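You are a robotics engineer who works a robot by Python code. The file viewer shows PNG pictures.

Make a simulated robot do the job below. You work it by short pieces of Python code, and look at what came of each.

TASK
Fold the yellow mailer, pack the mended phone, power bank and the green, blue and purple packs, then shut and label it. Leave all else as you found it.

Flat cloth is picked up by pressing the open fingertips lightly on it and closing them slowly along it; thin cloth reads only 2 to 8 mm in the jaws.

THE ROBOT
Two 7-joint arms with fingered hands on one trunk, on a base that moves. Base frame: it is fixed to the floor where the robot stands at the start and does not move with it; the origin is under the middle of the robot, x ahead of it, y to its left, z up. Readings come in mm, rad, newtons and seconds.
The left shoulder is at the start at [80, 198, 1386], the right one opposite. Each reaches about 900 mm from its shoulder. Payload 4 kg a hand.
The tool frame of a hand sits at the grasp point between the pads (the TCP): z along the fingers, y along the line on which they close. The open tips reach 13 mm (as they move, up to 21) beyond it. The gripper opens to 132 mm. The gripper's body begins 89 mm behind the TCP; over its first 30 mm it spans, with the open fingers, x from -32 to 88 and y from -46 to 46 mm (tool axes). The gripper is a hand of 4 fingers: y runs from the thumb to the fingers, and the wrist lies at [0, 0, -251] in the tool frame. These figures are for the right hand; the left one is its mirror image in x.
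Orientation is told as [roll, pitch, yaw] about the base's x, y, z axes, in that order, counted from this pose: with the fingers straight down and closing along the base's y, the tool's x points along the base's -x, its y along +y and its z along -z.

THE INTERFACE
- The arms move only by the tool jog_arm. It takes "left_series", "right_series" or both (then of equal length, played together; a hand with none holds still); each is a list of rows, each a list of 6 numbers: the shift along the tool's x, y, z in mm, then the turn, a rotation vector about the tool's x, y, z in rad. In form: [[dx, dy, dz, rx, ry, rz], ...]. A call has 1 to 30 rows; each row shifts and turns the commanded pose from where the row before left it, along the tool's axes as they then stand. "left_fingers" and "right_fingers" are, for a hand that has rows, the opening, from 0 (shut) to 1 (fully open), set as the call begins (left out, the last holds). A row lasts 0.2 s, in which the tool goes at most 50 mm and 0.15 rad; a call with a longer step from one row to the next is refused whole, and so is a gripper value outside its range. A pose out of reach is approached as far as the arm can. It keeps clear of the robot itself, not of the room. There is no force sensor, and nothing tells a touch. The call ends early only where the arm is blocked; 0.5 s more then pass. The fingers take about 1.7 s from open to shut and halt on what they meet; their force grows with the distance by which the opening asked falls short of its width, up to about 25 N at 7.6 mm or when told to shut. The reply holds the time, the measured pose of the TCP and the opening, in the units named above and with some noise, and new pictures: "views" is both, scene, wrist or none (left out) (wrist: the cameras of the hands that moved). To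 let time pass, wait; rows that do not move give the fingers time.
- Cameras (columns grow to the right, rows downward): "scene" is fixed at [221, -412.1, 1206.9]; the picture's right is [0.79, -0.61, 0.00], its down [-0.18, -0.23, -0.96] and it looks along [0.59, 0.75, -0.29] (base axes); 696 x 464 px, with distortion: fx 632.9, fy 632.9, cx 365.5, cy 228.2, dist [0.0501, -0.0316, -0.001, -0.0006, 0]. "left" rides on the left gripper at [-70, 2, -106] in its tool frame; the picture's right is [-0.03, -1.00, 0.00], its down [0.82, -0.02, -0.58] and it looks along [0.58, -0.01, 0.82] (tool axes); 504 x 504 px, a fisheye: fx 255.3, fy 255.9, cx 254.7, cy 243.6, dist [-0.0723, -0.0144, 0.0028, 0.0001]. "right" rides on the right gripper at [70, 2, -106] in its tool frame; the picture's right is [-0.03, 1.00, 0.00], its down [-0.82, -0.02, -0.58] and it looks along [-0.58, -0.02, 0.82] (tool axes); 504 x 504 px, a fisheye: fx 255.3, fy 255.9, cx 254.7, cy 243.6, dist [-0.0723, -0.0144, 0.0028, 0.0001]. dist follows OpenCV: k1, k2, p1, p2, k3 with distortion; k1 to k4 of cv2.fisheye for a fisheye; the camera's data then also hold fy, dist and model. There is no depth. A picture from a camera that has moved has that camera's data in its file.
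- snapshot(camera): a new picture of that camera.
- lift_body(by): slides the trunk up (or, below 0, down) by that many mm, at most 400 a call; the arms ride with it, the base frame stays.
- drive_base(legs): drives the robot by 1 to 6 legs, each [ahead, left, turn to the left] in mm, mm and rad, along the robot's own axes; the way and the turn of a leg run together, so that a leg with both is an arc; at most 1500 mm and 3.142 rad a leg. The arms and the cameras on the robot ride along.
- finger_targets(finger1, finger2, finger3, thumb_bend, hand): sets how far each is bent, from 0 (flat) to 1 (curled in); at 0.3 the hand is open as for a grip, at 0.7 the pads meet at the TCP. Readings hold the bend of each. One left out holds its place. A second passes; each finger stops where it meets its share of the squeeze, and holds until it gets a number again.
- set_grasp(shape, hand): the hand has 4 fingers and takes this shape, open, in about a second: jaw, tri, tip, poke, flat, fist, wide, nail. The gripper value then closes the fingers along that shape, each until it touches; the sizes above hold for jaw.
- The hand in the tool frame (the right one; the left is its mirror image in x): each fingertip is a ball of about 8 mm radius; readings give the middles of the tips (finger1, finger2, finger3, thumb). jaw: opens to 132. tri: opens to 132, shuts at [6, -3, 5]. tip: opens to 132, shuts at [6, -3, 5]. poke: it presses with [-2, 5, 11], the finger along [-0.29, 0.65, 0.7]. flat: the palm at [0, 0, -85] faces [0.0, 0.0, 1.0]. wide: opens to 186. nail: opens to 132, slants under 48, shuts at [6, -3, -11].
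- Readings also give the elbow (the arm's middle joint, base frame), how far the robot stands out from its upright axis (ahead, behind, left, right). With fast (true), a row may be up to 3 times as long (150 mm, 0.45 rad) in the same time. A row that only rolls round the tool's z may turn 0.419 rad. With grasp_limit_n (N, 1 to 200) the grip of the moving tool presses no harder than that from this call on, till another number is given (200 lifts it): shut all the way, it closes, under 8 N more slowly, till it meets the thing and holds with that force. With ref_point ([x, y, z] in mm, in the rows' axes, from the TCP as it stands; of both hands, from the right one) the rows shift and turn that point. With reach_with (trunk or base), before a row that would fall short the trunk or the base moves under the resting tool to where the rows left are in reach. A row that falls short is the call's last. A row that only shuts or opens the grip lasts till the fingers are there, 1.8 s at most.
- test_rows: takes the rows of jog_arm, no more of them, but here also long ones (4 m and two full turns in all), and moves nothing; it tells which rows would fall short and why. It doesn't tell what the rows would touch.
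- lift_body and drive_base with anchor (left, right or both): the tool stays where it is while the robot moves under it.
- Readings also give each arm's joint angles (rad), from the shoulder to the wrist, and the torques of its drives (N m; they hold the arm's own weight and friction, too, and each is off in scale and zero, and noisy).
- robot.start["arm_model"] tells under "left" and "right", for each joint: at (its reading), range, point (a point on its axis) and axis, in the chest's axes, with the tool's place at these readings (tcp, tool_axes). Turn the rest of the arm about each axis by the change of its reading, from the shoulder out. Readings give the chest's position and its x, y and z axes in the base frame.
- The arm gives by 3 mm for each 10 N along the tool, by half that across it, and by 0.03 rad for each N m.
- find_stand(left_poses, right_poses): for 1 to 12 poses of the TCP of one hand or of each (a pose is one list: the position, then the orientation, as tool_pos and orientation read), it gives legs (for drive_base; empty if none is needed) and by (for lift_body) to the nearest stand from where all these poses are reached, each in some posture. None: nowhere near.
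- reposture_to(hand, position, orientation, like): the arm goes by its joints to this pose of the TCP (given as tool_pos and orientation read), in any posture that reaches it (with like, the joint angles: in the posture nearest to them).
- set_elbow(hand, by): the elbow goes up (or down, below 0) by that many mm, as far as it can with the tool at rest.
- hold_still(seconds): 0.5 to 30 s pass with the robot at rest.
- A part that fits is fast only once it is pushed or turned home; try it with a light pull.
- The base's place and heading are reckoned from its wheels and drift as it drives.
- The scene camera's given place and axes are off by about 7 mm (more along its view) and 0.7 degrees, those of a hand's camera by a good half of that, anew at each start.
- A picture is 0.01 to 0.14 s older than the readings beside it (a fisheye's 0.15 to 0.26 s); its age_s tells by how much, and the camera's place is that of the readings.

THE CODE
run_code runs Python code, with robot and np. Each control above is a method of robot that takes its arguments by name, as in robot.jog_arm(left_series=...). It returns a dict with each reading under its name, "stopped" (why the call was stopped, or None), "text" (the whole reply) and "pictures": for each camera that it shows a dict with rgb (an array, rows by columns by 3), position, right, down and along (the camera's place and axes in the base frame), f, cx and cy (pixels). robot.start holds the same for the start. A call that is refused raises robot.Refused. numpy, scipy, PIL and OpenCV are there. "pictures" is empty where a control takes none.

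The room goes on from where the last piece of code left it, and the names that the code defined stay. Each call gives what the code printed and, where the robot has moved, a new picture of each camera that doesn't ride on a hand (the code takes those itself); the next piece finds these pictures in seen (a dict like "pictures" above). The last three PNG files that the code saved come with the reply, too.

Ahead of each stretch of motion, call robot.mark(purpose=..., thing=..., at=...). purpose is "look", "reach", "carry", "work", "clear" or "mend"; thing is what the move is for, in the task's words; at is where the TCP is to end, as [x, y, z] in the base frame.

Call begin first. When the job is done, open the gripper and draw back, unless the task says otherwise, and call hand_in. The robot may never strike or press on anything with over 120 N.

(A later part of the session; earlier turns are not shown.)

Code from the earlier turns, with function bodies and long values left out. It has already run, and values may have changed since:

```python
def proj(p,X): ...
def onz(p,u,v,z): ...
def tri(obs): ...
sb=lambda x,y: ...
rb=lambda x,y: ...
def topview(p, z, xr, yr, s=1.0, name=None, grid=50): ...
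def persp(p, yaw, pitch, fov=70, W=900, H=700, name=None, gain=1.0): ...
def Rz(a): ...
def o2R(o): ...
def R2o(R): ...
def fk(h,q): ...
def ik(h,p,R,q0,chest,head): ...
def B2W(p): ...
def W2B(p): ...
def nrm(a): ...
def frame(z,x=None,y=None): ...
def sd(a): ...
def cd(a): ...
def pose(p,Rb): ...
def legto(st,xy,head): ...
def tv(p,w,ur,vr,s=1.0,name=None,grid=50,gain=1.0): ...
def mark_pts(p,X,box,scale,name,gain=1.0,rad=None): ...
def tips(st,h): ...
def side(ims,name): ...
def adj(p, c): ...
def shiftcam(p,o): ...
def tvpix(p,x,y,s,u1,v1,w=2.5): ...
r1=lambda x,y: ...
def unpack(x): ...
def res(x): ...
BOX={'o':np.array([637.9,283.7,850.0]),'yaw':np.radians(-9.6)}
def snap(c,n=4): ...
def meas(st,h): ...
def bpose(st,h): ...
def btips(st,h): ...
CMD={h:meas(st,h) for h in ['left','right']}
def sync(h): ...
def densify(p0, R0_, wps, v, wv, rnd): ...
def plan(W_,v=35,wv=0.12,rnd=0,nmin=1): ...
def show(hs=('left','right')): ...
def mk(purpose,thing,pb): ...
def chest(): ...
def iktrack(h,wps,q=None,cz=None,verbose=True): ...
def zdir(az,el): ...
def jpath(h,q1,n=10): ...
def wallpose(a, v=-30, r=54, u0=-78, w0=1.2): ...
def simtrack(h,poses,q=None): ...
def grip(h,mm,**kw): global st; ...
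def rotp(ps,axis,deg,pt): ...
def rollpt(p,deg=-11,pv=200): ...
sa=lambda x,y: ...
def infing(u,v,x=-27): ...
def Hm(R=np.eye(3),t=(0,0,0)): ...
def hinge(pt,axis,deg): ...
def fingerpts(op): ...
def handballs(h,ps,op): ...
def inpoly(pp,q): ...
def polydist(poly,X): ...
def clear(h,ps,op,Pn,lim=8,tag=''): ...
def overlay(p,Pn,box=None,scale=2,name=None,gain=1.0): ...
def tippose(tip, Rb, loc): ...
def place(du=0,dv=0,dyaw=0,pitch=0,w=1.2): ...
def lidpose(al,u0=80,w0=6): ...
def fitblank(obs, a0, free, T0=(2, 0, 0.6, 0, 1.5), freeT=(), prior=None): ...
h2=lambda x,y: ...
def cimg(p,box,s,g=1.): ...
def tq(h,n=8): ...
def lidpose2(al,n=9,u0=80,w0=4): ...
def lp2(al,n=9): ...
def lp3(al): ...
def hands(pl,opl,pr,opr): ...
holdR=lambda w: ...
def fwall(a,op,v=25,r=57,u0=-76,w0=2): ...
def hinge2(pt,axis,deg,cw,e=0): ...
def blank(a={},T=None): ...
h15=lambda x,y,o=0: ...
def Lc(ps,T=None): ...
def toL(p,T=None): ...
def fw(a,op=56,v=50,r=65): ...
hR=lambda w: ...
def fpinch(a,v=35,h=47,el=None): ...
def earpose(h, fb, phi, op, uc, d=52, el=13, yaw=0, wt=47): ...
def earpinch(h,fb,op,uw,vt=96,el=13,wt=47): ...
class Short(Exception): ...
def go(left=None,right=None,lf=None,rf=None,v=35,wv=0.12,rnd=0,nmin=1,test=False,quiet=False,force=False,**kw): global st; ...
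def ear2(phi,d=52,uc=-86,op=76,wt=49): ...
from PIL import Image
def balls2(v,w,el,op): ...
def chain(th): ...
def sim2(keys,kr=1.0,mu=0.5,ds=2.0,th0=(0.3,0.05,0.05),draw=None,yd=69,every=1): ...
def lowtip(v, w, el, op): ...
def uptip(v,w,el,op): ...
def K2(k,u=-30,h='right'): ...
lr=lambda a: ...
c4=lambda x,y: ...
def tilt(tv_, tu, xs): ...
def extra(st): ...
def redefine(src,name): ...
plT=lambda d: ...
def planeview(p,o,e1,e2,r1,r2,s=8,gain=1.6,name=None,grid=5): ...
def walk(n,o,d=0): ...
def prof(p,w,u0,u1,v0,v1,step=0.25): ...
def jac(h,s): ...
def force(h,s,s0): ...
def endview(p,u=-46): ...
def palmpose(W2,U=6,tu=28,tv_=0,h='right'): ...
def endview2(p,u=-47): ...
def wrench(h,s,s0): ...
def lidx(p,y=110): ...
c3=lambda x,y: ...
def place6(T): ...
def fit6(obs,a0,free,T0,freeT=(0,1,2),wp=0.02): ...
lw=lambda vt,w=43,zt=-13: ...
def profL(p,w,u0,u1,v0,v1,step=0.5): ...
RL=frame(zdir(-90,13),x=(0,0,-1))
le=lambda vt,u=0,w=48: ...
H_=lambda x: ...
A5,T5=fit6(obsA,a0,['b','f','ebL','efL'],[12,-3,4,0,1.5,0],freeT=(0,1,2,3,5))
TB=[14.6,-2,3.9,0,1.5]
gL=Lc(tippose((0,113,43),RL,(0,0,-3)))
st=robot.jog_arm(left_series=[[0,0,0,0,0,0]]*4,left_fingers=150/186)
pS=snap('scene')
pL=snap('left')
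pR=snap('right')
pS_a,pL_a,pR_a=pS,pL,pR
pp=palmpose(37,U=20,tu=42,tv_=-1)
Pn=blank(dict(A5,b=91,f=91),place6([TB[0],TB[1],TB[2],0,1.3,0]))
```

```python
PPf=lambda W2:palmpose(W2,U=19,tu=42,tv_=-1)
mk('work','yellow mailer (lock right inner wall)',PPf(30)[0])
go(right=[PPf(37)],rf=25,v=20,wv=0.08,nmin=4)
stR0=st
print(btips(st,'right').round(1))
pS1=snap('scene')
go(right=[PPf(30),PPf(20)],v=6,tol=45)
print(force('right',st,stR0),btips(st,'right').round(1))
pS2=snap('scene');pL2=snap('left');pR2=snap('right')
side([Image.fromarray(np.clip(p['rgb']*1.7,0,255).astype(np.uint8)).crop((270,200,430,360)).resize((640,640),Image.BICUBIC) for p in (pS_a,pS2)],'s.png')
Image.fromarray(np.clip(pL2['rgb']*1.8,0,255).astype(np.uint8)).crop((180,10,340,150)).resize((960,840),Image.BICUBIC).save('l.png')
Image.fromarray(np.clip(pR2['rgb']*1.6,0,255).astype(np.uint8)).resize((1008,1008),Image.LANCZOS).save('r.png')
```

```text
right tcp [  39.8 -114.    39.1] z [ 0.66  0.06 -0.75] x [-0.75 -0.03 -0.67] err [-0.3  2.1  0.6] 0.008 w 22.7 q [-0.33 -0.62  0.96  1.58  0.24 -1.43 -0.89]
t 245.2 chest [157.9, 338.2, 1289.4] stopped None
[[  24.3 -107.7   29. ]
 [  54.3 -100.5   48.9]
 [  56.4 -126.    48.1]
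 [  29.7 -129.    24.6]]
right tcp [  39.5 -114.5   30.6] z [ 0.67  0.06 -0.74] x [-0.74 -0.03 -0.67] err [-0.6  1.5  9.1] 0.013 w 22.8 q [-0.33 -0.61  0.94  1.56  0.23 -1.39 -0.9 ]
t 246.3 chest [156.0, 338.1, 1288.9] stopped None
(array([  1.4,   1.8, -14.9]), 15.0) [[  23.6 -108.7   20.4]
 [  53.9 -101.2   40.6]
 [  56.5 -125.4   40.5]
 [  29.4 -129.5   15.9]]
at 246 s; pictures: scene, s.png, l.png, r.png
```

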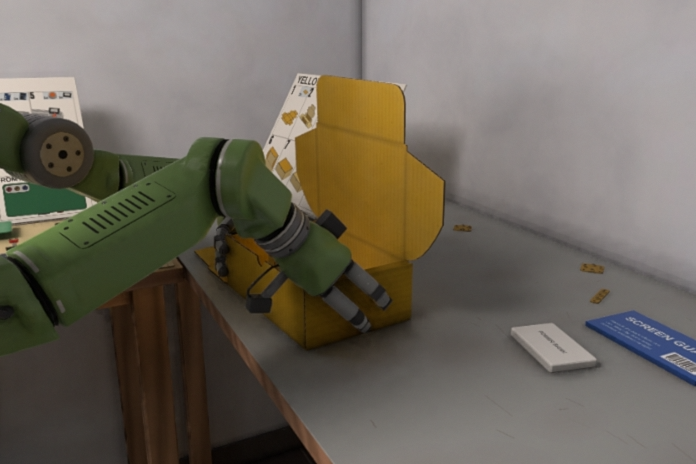

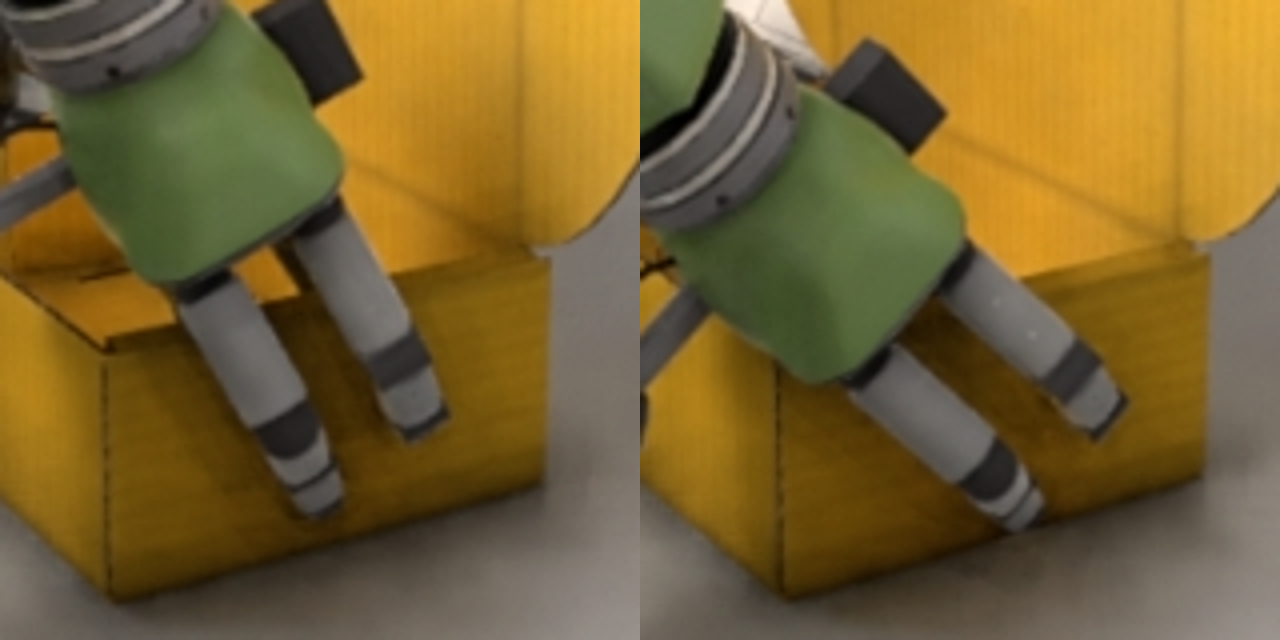

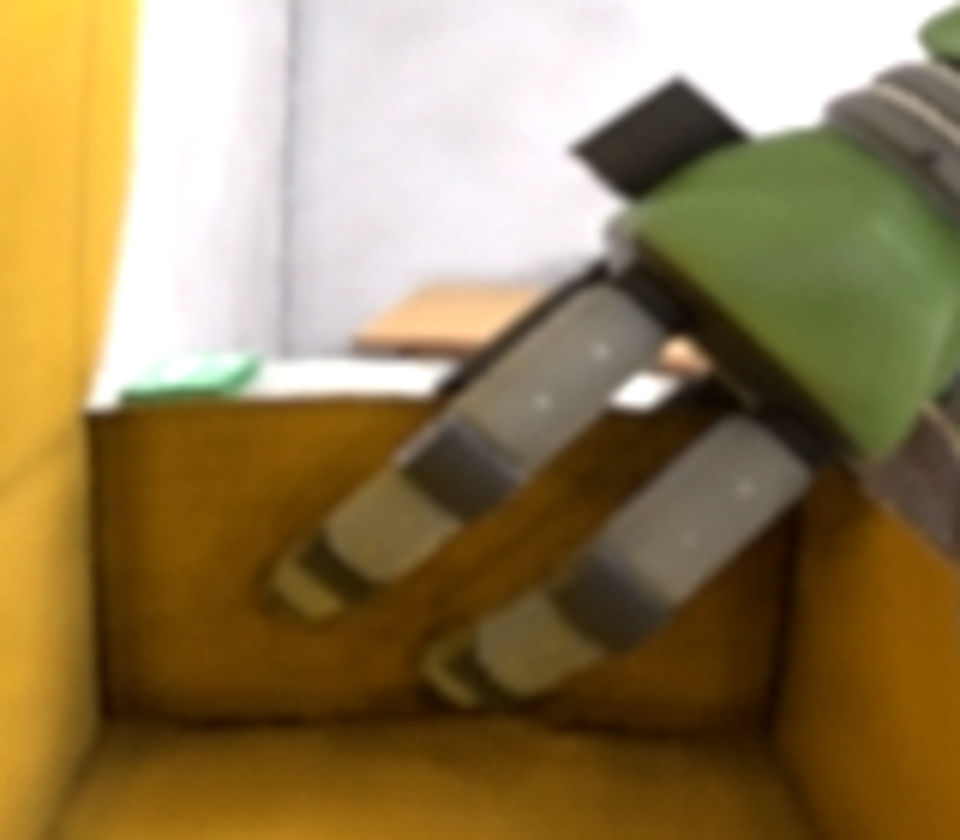

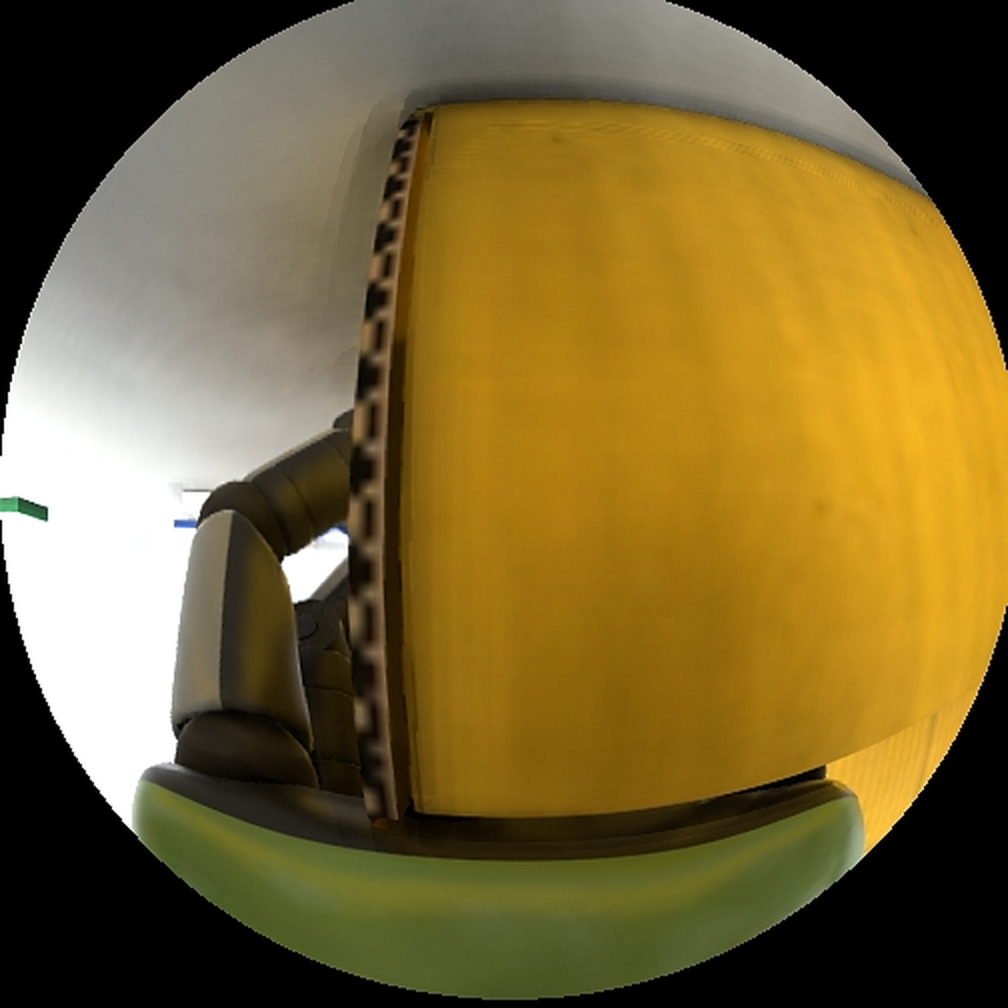

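```python
go(right=[PPf(3)],v=8,tol=45)
print(force('right',st,stR0),btips(st,'right').round(1)); print(st['text'][:200])
pS3=snap('scene');pL3=snap('left')
st=robot.jog_arm(right_series=[[0,0,0,0,0,0]]*3,right_fingers=0.0)
show(['right']);print(force('right',st,stR0),btips(st,'right').round(1)); print([l for l in st['text'].split('\n') if not l.startswith(('left_','right_'))])
pS4=snap('scene');pL4=snap('left');pR4=snap('right')
side([Image.fromarray(np.clip(p['rgb']*2.0,0,255).astype(np.uint8)).crop((360,240,420,300)).resize((480,480),Image.BICUBIC) for p in (pS2,pS3,pS4)],'s.png')
side([Image.fromarray(np.clip(p['rgb']*2.2,0,255).astype(np.uint8)).crop((190,60,270,140)).resize((480,480),Image.BICUBIC) for p in (pL2,pL3,pL4)],'l.png')
Image.fromarray(np.clip(pR4['rgb']*1.6,0,255).astype(np.uint8)).resize((1008,1008),Image.LANCZOS).save('r.png')
```

```text
right tcp [  37.9 -113.8   27.7] z [ 0.65  0.06 -0.76] x [-0.76 -0.03 -0.65] err [-2.2  2.3 23.2] 0.024 w 22.8 q [-0.33 -0.6   0.94  1.54  0.24 -1.41 -0.89]
t 247.4 chest [152.7, 339.2, 1290.7] stopped None
(array([  5. ,   5.7, -37.4]), 38.2) [[  21.9 -107.9   17.9]
 [  52.7 -100.5   37.3]
 [  55.1 -124.7   37.3]
 [  27.5 -128.7   13.3]]
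time: 247.4
left_tool_pos: [660.4, 390.3, 893.4]
left_orientation: [-0.024, -1.341, -1.625]
left_gripper_width: 156.5
left_shape: wide
left_bend: [0.21, 0.21, 0.24, 0.08]
left_fingertips: [[-18.0, 84.
right tcp [  38.4 -112.3   26. ] z [ 0.64  0.06 -0.76] x [-0.76 -0.04 -0.65] err [-1.7  3.8 21.5] 0.032 w 17.1 q [-0.33 -0.59  0.95  1.53  0.26 -1.43 -0.9 ]
t 248.5 chest [153.0, 339.3, 1290.5] stopped None
(array([  6.8,   1.1, -33.9]), 34.6) [[  24.7 -103.5   13. ]
 [  54.7 -102.8   34. ]
 [  56.5 -125.1   33.6]
 [  28.6 -129.6   10.8]]
['time: 248.5', "right joints allow a turn about the tool's z of: [3.84, -2.094]", 'trunk travel left (down, up): [-699.0, 141.0]', 'robot x, y, heading: [154.6, 338.0, -0.17]', 'stands out: [583.0, 275.0, 438.0, 296.0]', 'chest position: [153.0, 339.3, 1290.5]', 'chest axes: [[0.9851, -0.172, 0.0016], [0.172, 0.9851, -0.0009], [-0.0015, 0.0011, 1.0]]']
at 249 s; pictures: scene, s.png, l.png, r.png
```

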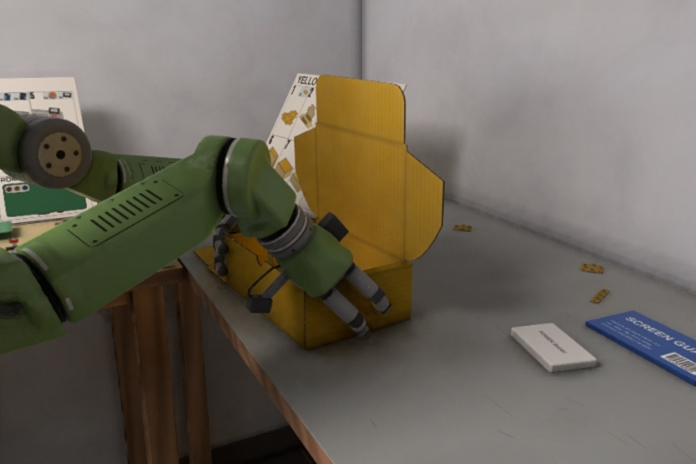

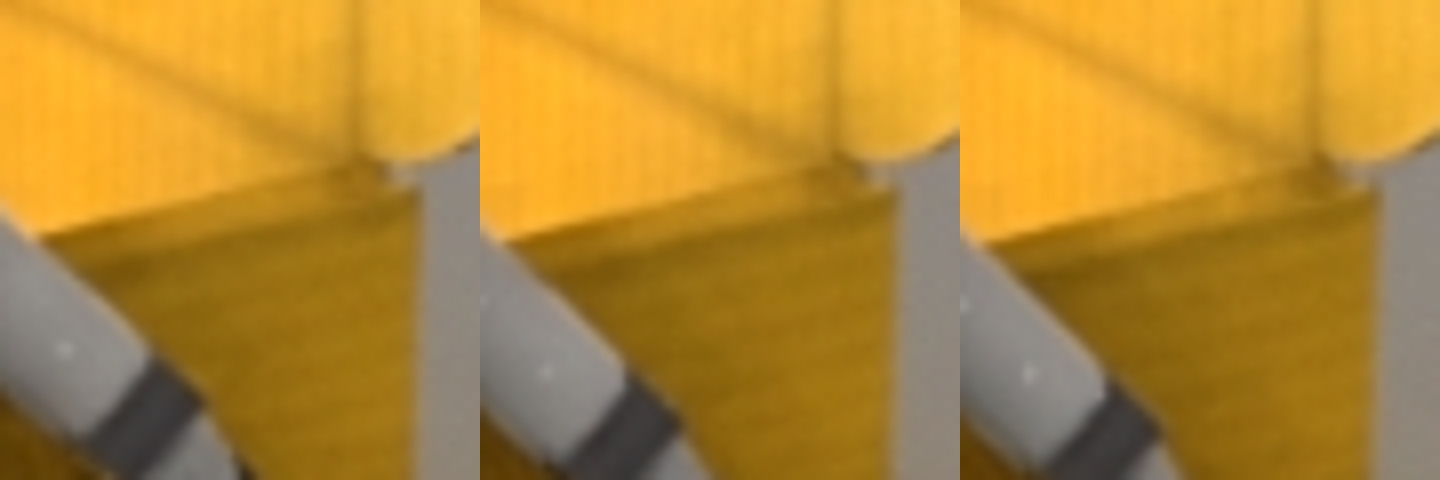

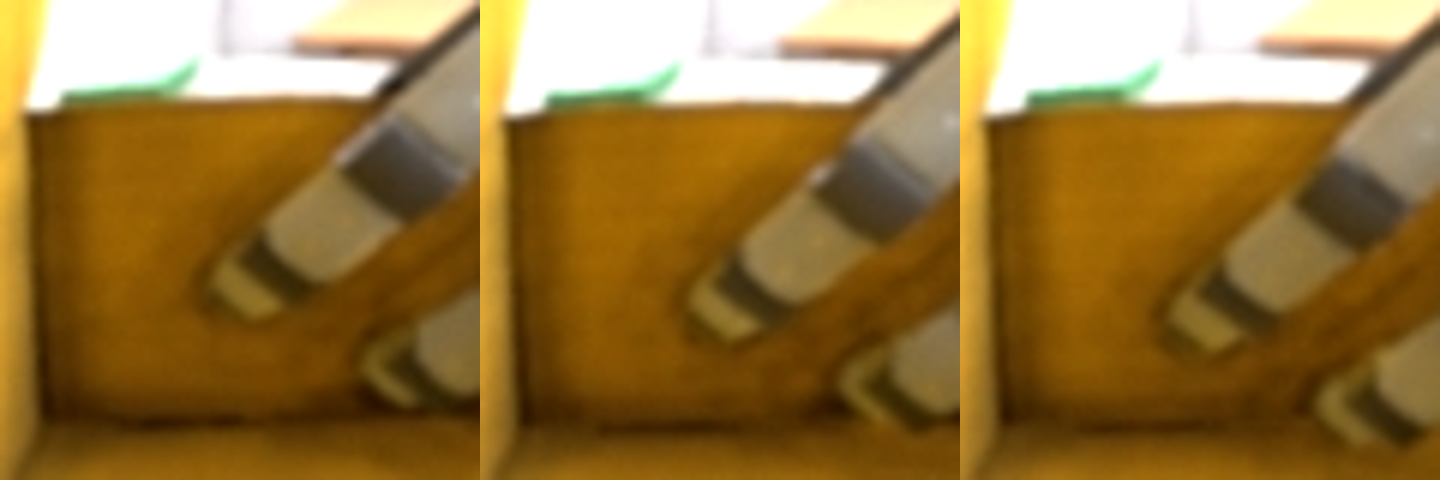

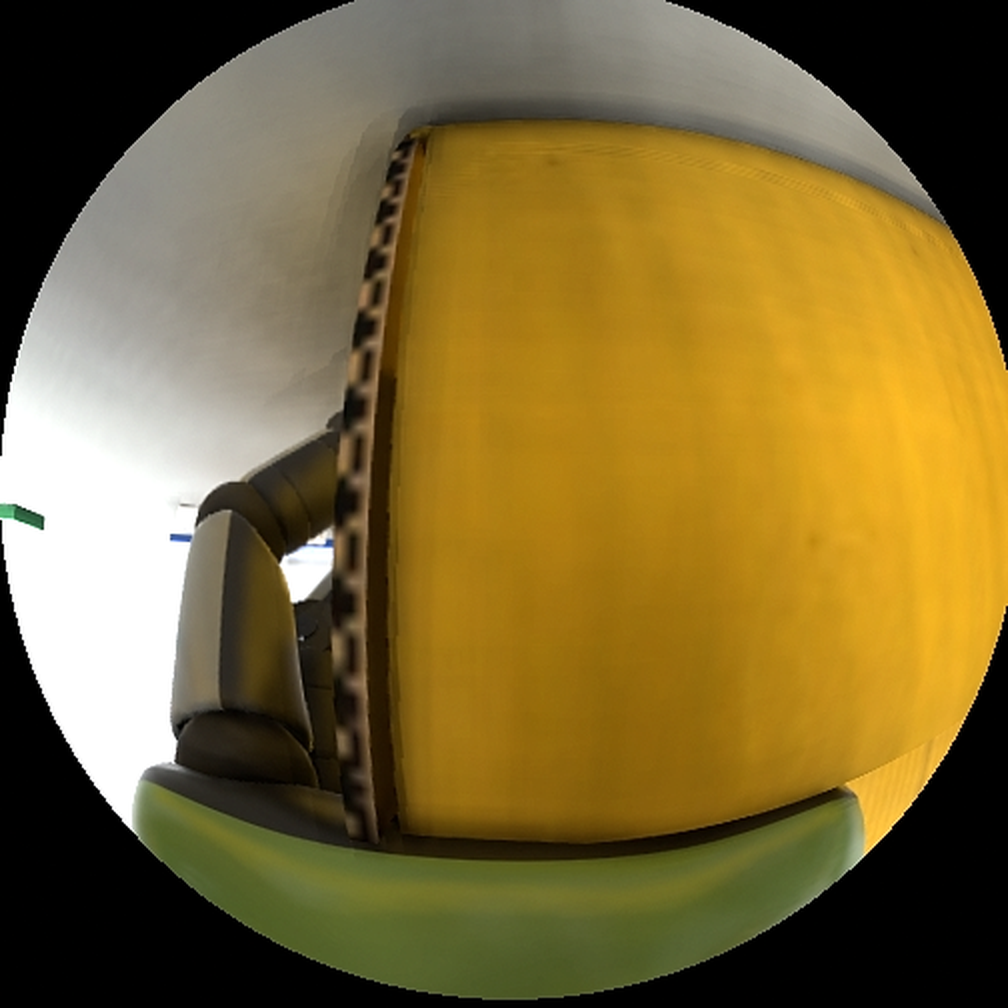

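```python
pw,Rw_=meas(st,'right')
pb_,Rb_=bpose(st,'right')
def toolview(p,y,name,gain=2.0,s=7):
    return planeview(p,pb_+Rb_@np.array([0,y,0]),-Rb_[:,0],-Rb_[:,2],(-95,45),(-15,150),s=s,gain=gain,name=name,grid=10)
a=toolview(pS4,-40,None); b=toolview(pL4,40,None,2.2)
side([a.resize((700,825)),b.resize((700,825))],'s.png')
obsB=[(pS4,'base',0,305.5,349.5),(pS4,'base',1,411,319),(pS4,'sR',2,412.3,263.8)]
Image.fromarray(np.clip(pS4['rgb']*2.0,0,255).astype(np.uint8)).crop((240,200,430,360)).resize((1140,960),Image.BICUBIC).save('l.png')
```

```text
at 249 s; pictures: s.png, l.png
```

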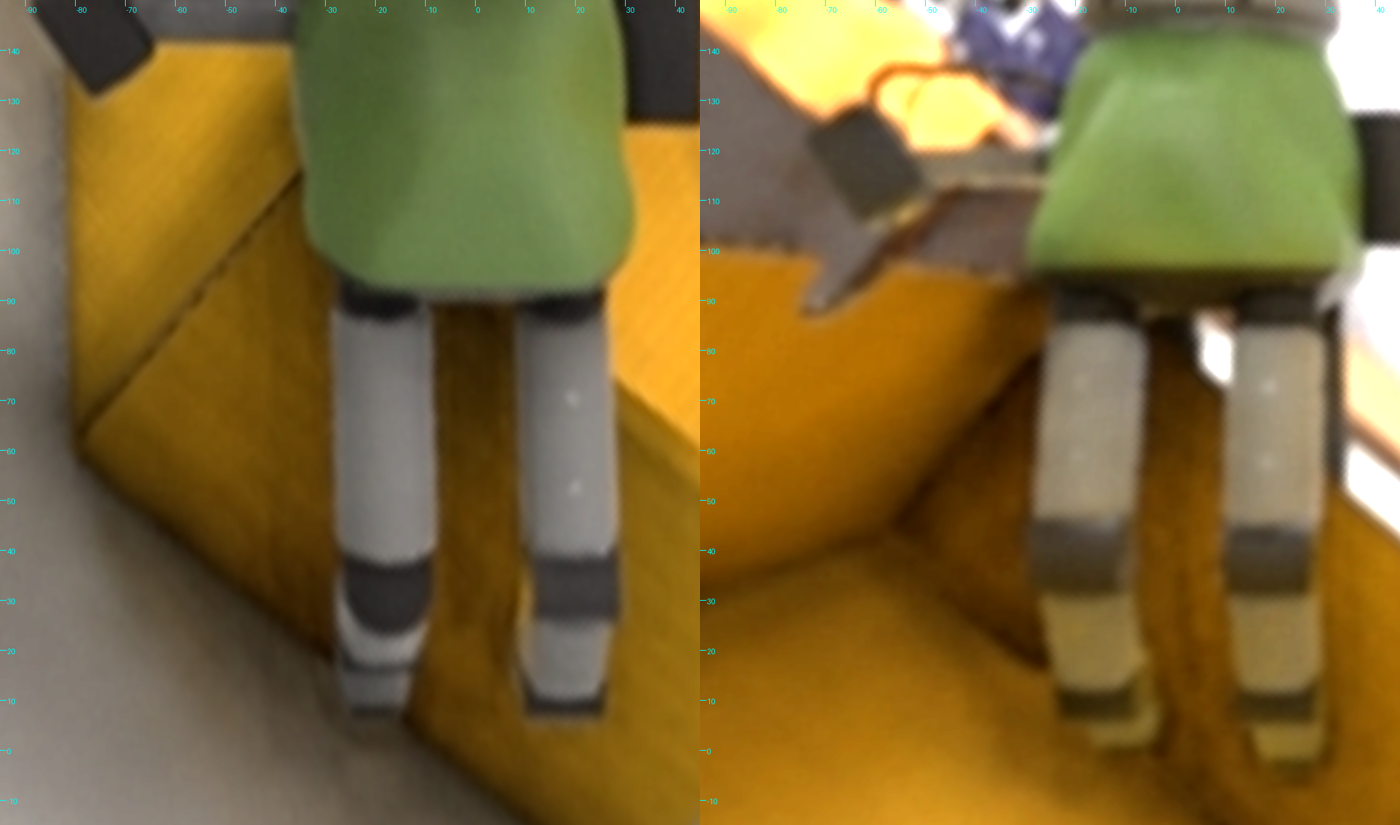

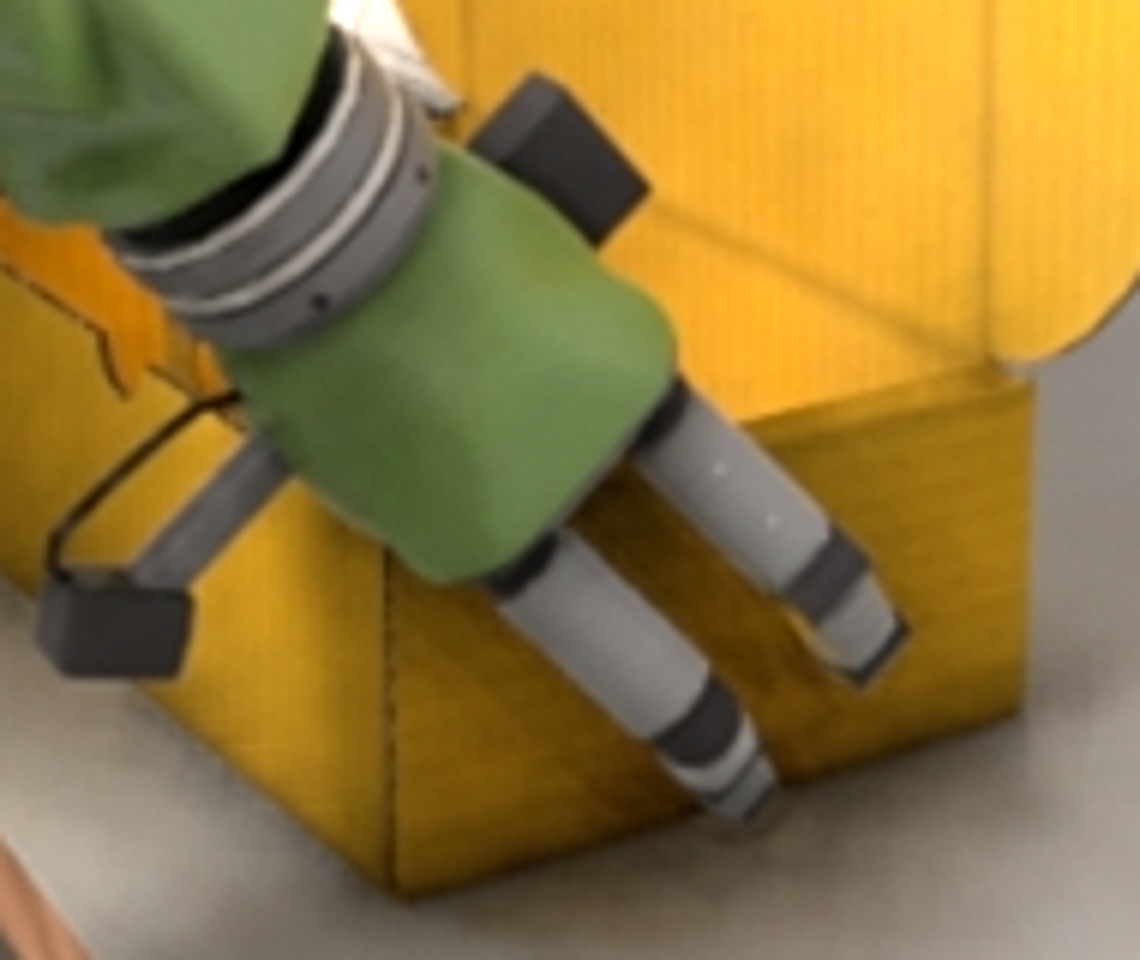

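```python
Z=lambda x,y:(240+(x-0.0)/6-.5,200+y/6-.5)
for nm_,px,w in (('frontbase',Z(395,900),0),('backbase',Z(1024,714),0),('backtop',Z(1037,380),79)):
    print(nm_,W2B(onz(pS4,*px,850+w)).round(1))
# R camera: front wall bottom edge and outer wall edge
for px in ((430,124),(600,121),(800,155)):
    print(W2B(onz(pR4,H_(px[0]),H_(px[1]),850)).round(1))
print('cam',W2B(pR4['position']).round(1),'tcp',pb_.round(1))
for nm_,P_ in (('fw top',(-48,-118,77)),):
    print(nm_,((np.array(P_)-pb_)@Rb_).round(1))
for x,z in ((31,-95),(25,-88),(20,-85),(15,-85)):
    print((x,z),(pb_+Rb_@np.array([x,0,z])).round(1))
```

```text
frontbase [ -45.1 -124.9    0. ]
backbase [ 109.5 -110.7    0. ]
backtop [ 108.4 -114.3   79. ]
[ -46.2 -127.4    0. ]
[ -47.9 -104.9    0. ]
[-51.7 -73.5   0. ]
cam [ -83.8 -120.8   59.6] tcp [  38.4 -112.3   26. ]
fw top [ 33.1   1.8 -94.8]
(31, -95) [ -46.4 -119.7   78.5]
(25, -88) [ -37.3 -119.    77. ]
(20, -85) [ -31.5 -118.6   78. ]
(15, -85) [ -27.7 -118.4   81.2]
at 249 s; pictures: none, as the robot has not moved
```

```python
TB=[19.9,1.5,5.4,0,1.5]
PPf=lambda W2,U=27:palmpose(W2,U=U,tu=45,tv_=-1)
mk('work','yellow mailer (lock right inner wall)',PPf(30)[0])
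cur=(W2B(CMD['right'][0]),Rz(-BOX['yaw'])@CMD['right'][1])
go(right=[(cur[0]+[0,0,24],cur[1])],rf=36,v=12,nmin=4,tol=45)
print(btips(st,'right').round(1))
go(right=[PPf(39),PPf(36)],v=10,wv=0.06,tol=45)
print(btips(st,'right').round(1))
stR0=st
pS1=snap('scene');pL1=snap('left');pR1=snap('right')
Image.fromarray(np.clip(pS1['rgb']*2.0,0,255).astype(np.uint8)).crop((240,200,430,360)).resize((1140,960),Image.BICUBIC).save('s.png')
Image.fromarray(np.clip(pL1['rgb']*1.8,0,255).astype(np.uint8)).crop((180,10,340,150)).resize((960,840),Image.BICUBIC).save('l.png')
for px in ((430,124),):
    pass
Image.fromarray(np.clip(pR1['rgb']*1.6,0,255).astype(np.uint8)).resize((1008,1008),Image.LANCZOS).save('r.png')
```

```text
right tcp [  39.1 -114.1   29.5] z [ 0.66  0.06 -0.75] x [-0.75 -0.03 -0.66] err [-1.  2.  1.] 0.008 w 37.2 q [-0.33 -0.62  0.95  1.56  0.23 -1.4  -0.9 ]
t 249.9 chest [158.0, 338.5, 1289.5] stopped None
[[  27.4  -87.1   15. ]
 [  54.6  -85.9   38. ]
 [  57.1 -139.1   37.3]
 [  30.3 -140.6   13. ]]
right tcp [  56.2 -111.1   38.7] z [ 0.7   0.08 -0.71] x [-0.7  -0.05 -0.71] err [-0.   0.   1.3] 0.005 w 36.6 q [-0.33 -0.59  0.93  1.56  0.21 -1.33 -0.95]
t 251.7 chest [158.1, 338.5, 1289.6] stopped None
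[[  44.2  -85.5   22.7]
 [  70.5  -83.3   47.2]
 [  74.4 -135.7   47.5]
 [  49.1 -137.7   21.6]]
at 252 s; pictures: scene, s.png, l.png, r.png
```

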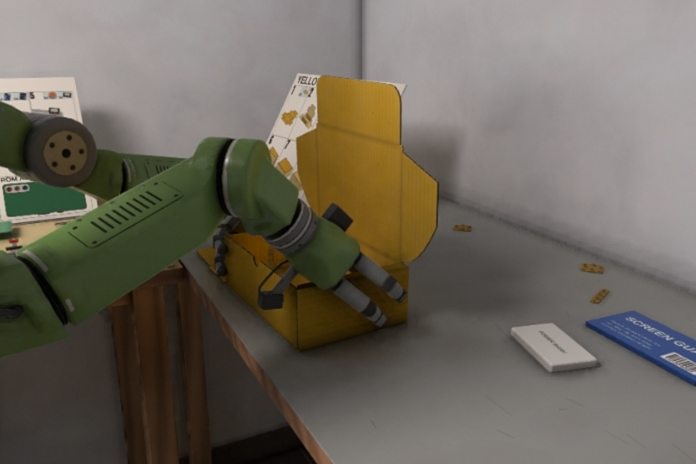

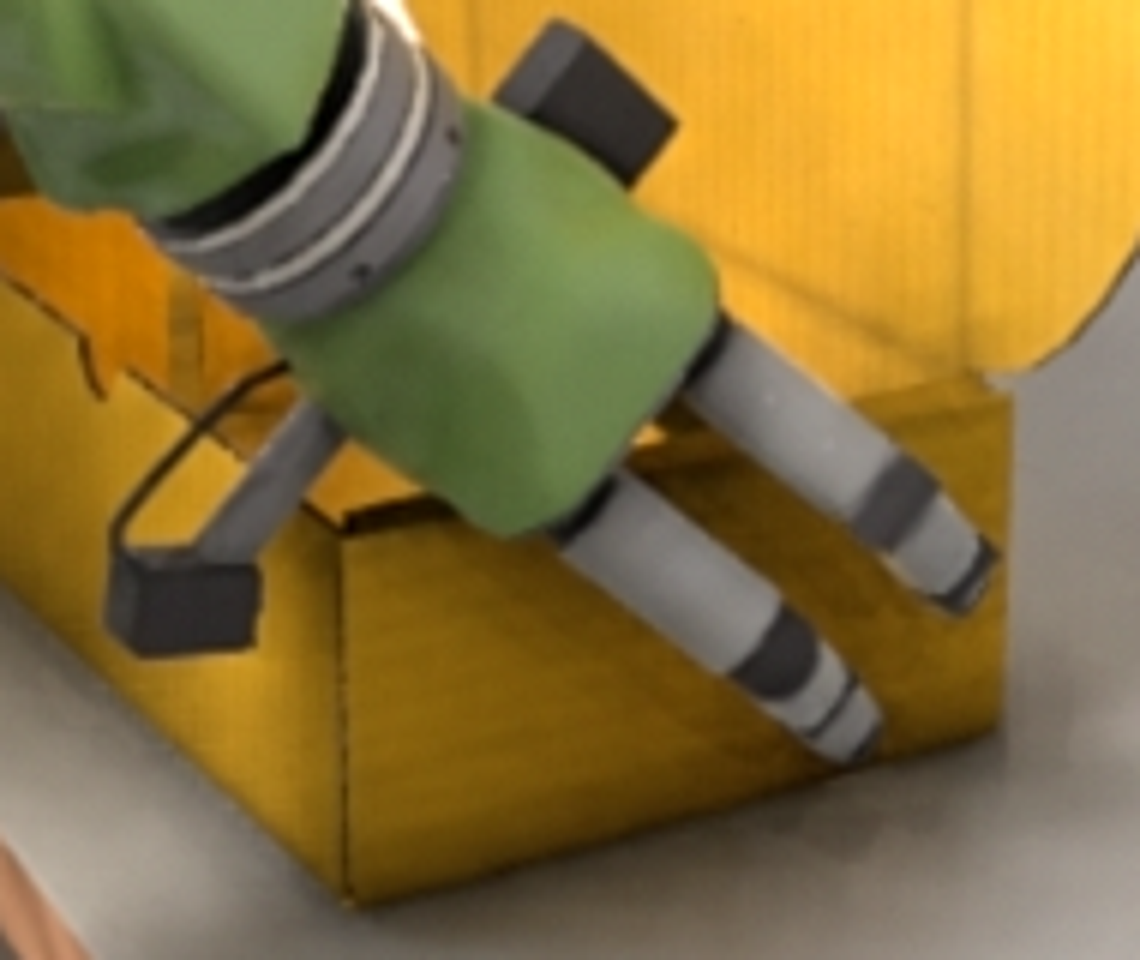

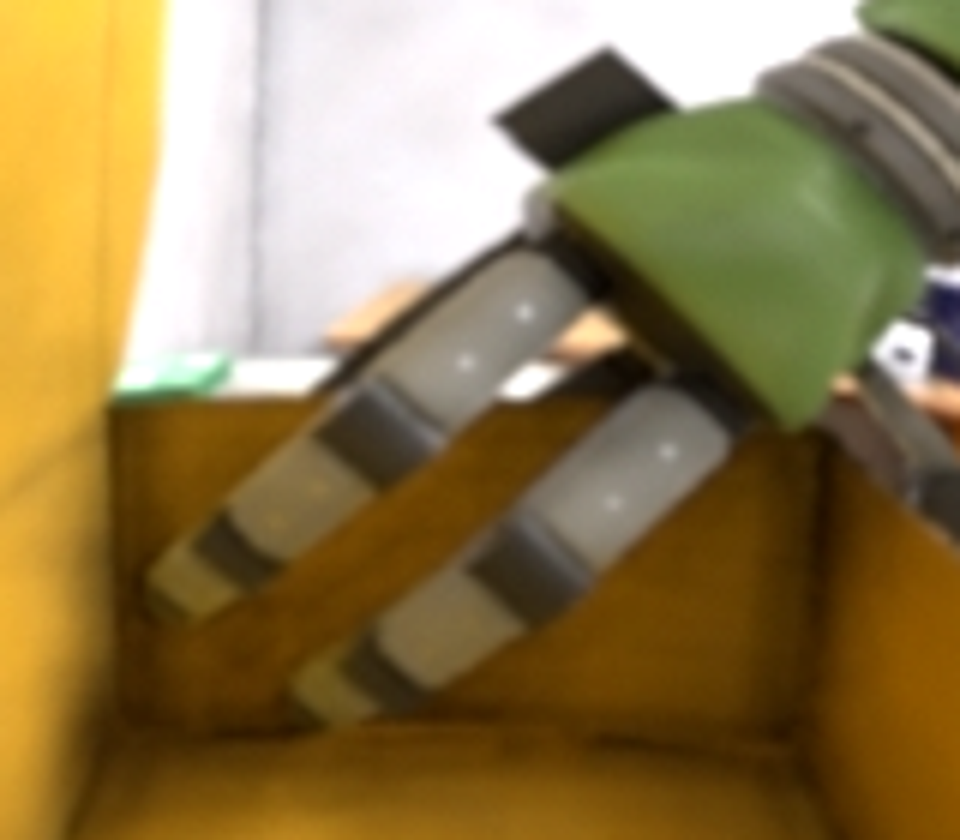

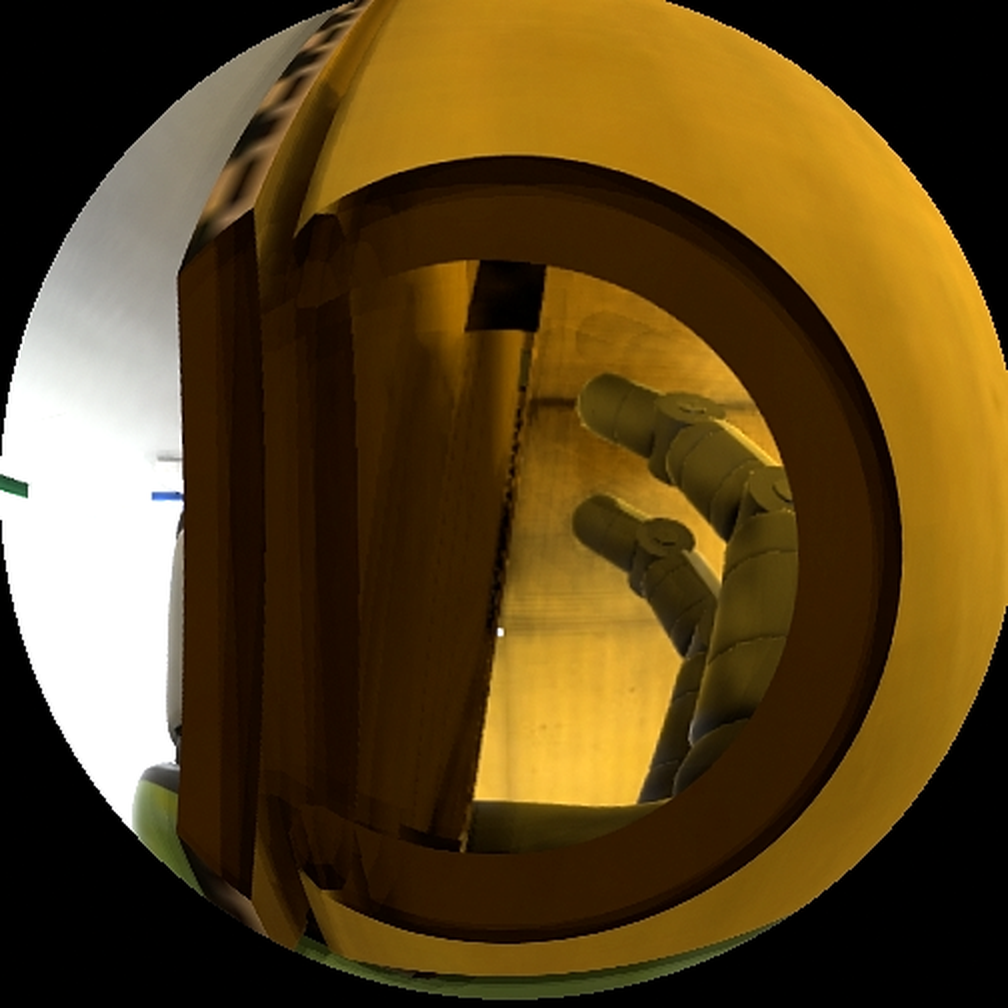

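```python
Z=lambda x,y:(240+(x-0.0)/6-.5,200+y/6-.5)
for nm_,px,w in (('frontbase',Z(350,910),0),('backbase',Z(1000,733),0),('backtop',Z(1016,396),79)):
    print(nm_,W2B(onz(pS1,*px,850+w)).round(1))
print('cam',W2B(pR1['position']).round(1))
a=planeview(pR1,(-47,0,0),(0,-1,0),(0,0,1),(95,135),(-5,90),s=10,gain=3.5)
b=tv(pR1,2.5,(-50,110),(-140,-80),s=6,grid=10,gain=3.0)
side([a,b],'r.png')
Image.fromarray(np.clip(pL1['rgb']*2.6,0,255).astype(np.uint8)).crop((190,110,325,150)).resize((1350,400),Image.BICUBIC).save('l.png')
```

```text
frontbase [ -54.5 -124.5    0. ]
backbase [  99.8 -116.4    0. ]
backtop [  99.3 -120.4   79. ]
cam [ -71.1 -119.    63.6]
at 252 s; pictures: r.png, l.png
```

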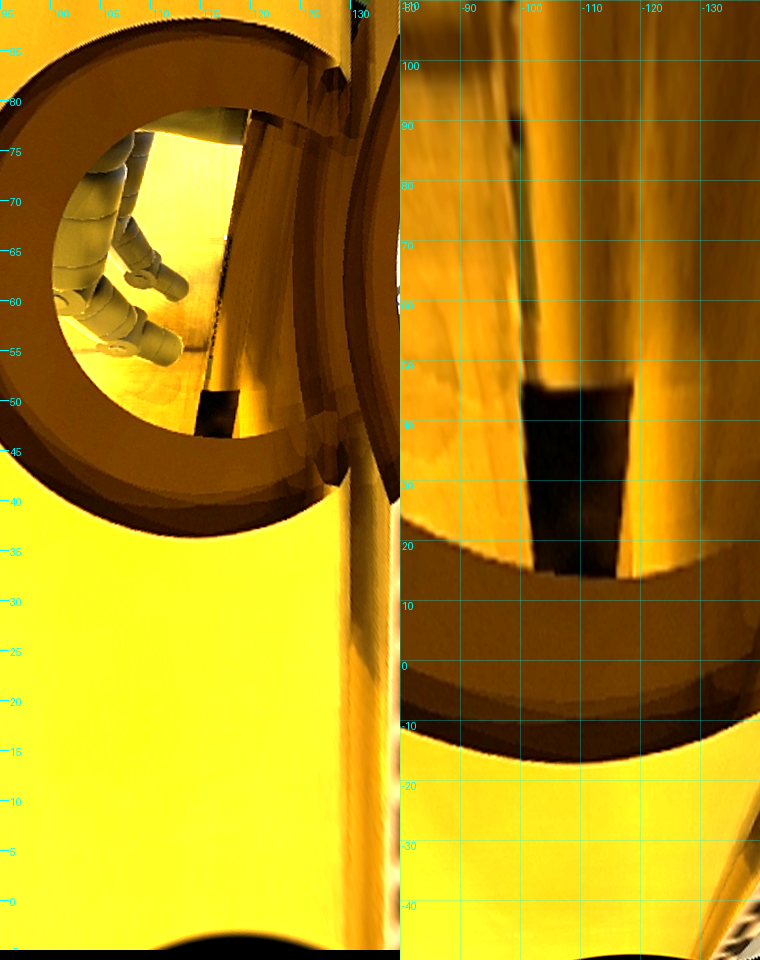

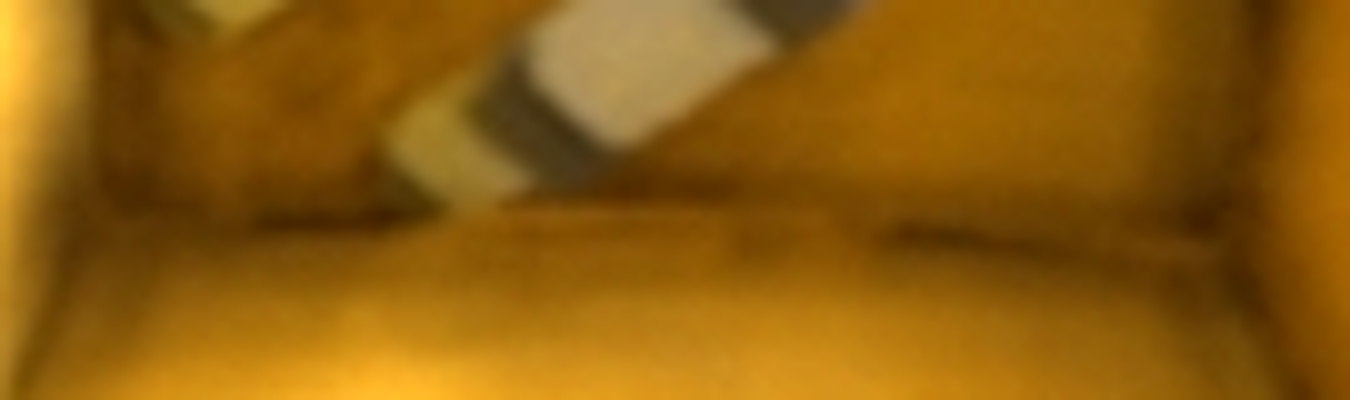

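```python
TB=[16.4,-2.7,3.3,0,1.5]
PPf=lambda W2,U=26,V=-117.5:Lc(tippose((U,V,W2),tilt(-1,45,-1),(0,0,2)))
mk('work','yellow mailer (lock right inner wall)',PPf(30)[0])
go(right=[PPf(36)],v=5,tol=45)
st=robot.jog_arm(right_series=[[0,0,0,0,0,0]]*6,right_fingers=0.0,grasp_limit_n=8)
show(['right']);print(btips(st,'right').round(1)); print([l for l in st['text'].split('\n') if not l.startswith(('left_','right_'))][:3])
stR0=st
pS1=snap('scene');pL1=snap('left');pR1=snap('right')
go(right=[PPf(22)],v=6,tol=45); print(force('right',st,stR0),btips(st,'right').round(1))
pS2=snap('scene');pL2=snap('left')
go(right=[PPf(8)],v=6,tol=45); print(force('right',st,stR0),btips(st,'right').round(1))
pS3=snap('scene');pL3=snap('left');pR3=snap('right')
side([Image.fromarray(np.clip(p['rgb']*2.0,0,255).astype(np.uint8)).crop((360,240,420,300)).resize((480,480),Image.BICUBIC) for p in (pS1,pS2,pS3)],'s.png')
im=Image.new('RGB',(1080,3*330))
for i,p in enumerate((pL1,pL2,pL3)): im.paste(Image.fromarray(np.clip(p['rgb']*2.6,0,255).astype(np.uint8)).crop((190,110,325,150)).resize((1080,320),Image.BICUBIC),(0,330*i))
im.save('l.png')
Image.fromarray(np.clip(pS3['rgb']*2.0,0,255).astype(np.uint8)).crop((240,200,430,360)).resize((1140,960),Image.BICUBIC).save('r.png')
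```

```text
right tcp [  46.7 -117.1   38.6] z [ 0.7   0.06 -0.71] x [-0.71 -0.03 -0.71] err [-1.   1.6  1.2] 0.007 w 36.6 q [-0.33 -0.62  0.93  1.58  0.19 -1.33 -0.92]
t 252.7 chest [158.1, 338.5, 1289.6] stopped None
right tcp [  45.8 -117.9   38.3] z [ 0.7   0.06 -0.71] x [-0.71 -0.03 -0.71] err [-1.9  0.7  0.9] 0.005 w 10.2 q [-0.33 -0.62  0.93  1.58  0.19 -1.33 -0.92]
t 255.0 chest [158.1, 338.5, 1289.6] stopped None
[[  33.7 -105.6   23.6]
 [  60.4 -104.9   48.6]
 [  61.7 -125.    47.5]
 [  36.7 -127.4   22.7]]
['time: 255.0', "right joints allow a turn about the tool's z of: [3.84, -2.094]", 'trunk travel left (down, up): [-699.0, 141.0]']
right tcp [  47.6 -117.9   35.4] z [ 0.71  0.06 -0.7 ] x [-0.7  -0.03 -0.72] err [-0.1  0.7 12. ] 0.015 w 10.8 q [-0.32 -0.62  0.92  1.58  0.18 -1.3  -0.93]
t 255.9 chest [156.3, 338.7, 1289.5] stopped None
(array([  2.3,   1.7, -18.7]), 18.9) [[  35.7 -105.5   20.6]
 [  62.1 -104.9   46. ]
 [  63.4 -125.1   44.7]
 [  38.8 -125.9   19.3]]
right tcp [  47.3 -118.    31.4] z [ 0.7   0.07 -0.71] x [-0.71 -0.03 -0.7 ] err [-0.4  0.7 22. ] 0.017 w 11.2 q [-0.31 -0.6   0.92  1.56  0.2  -1.31 -0.93]
t 257.0 chest [154.2, 339.3, 1289.2] stopped None
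(array([  5.9,   4.8, -35.7]), 36.5) [[  35.9 -106.6   16.9]
 [  61.9 -105.    41.8]
 [  63.3 -125.1   40.4]
 [  37.8 -127.3   15.8]]
at 257 s; pictures: scene, s.png, l.png, r.png
```

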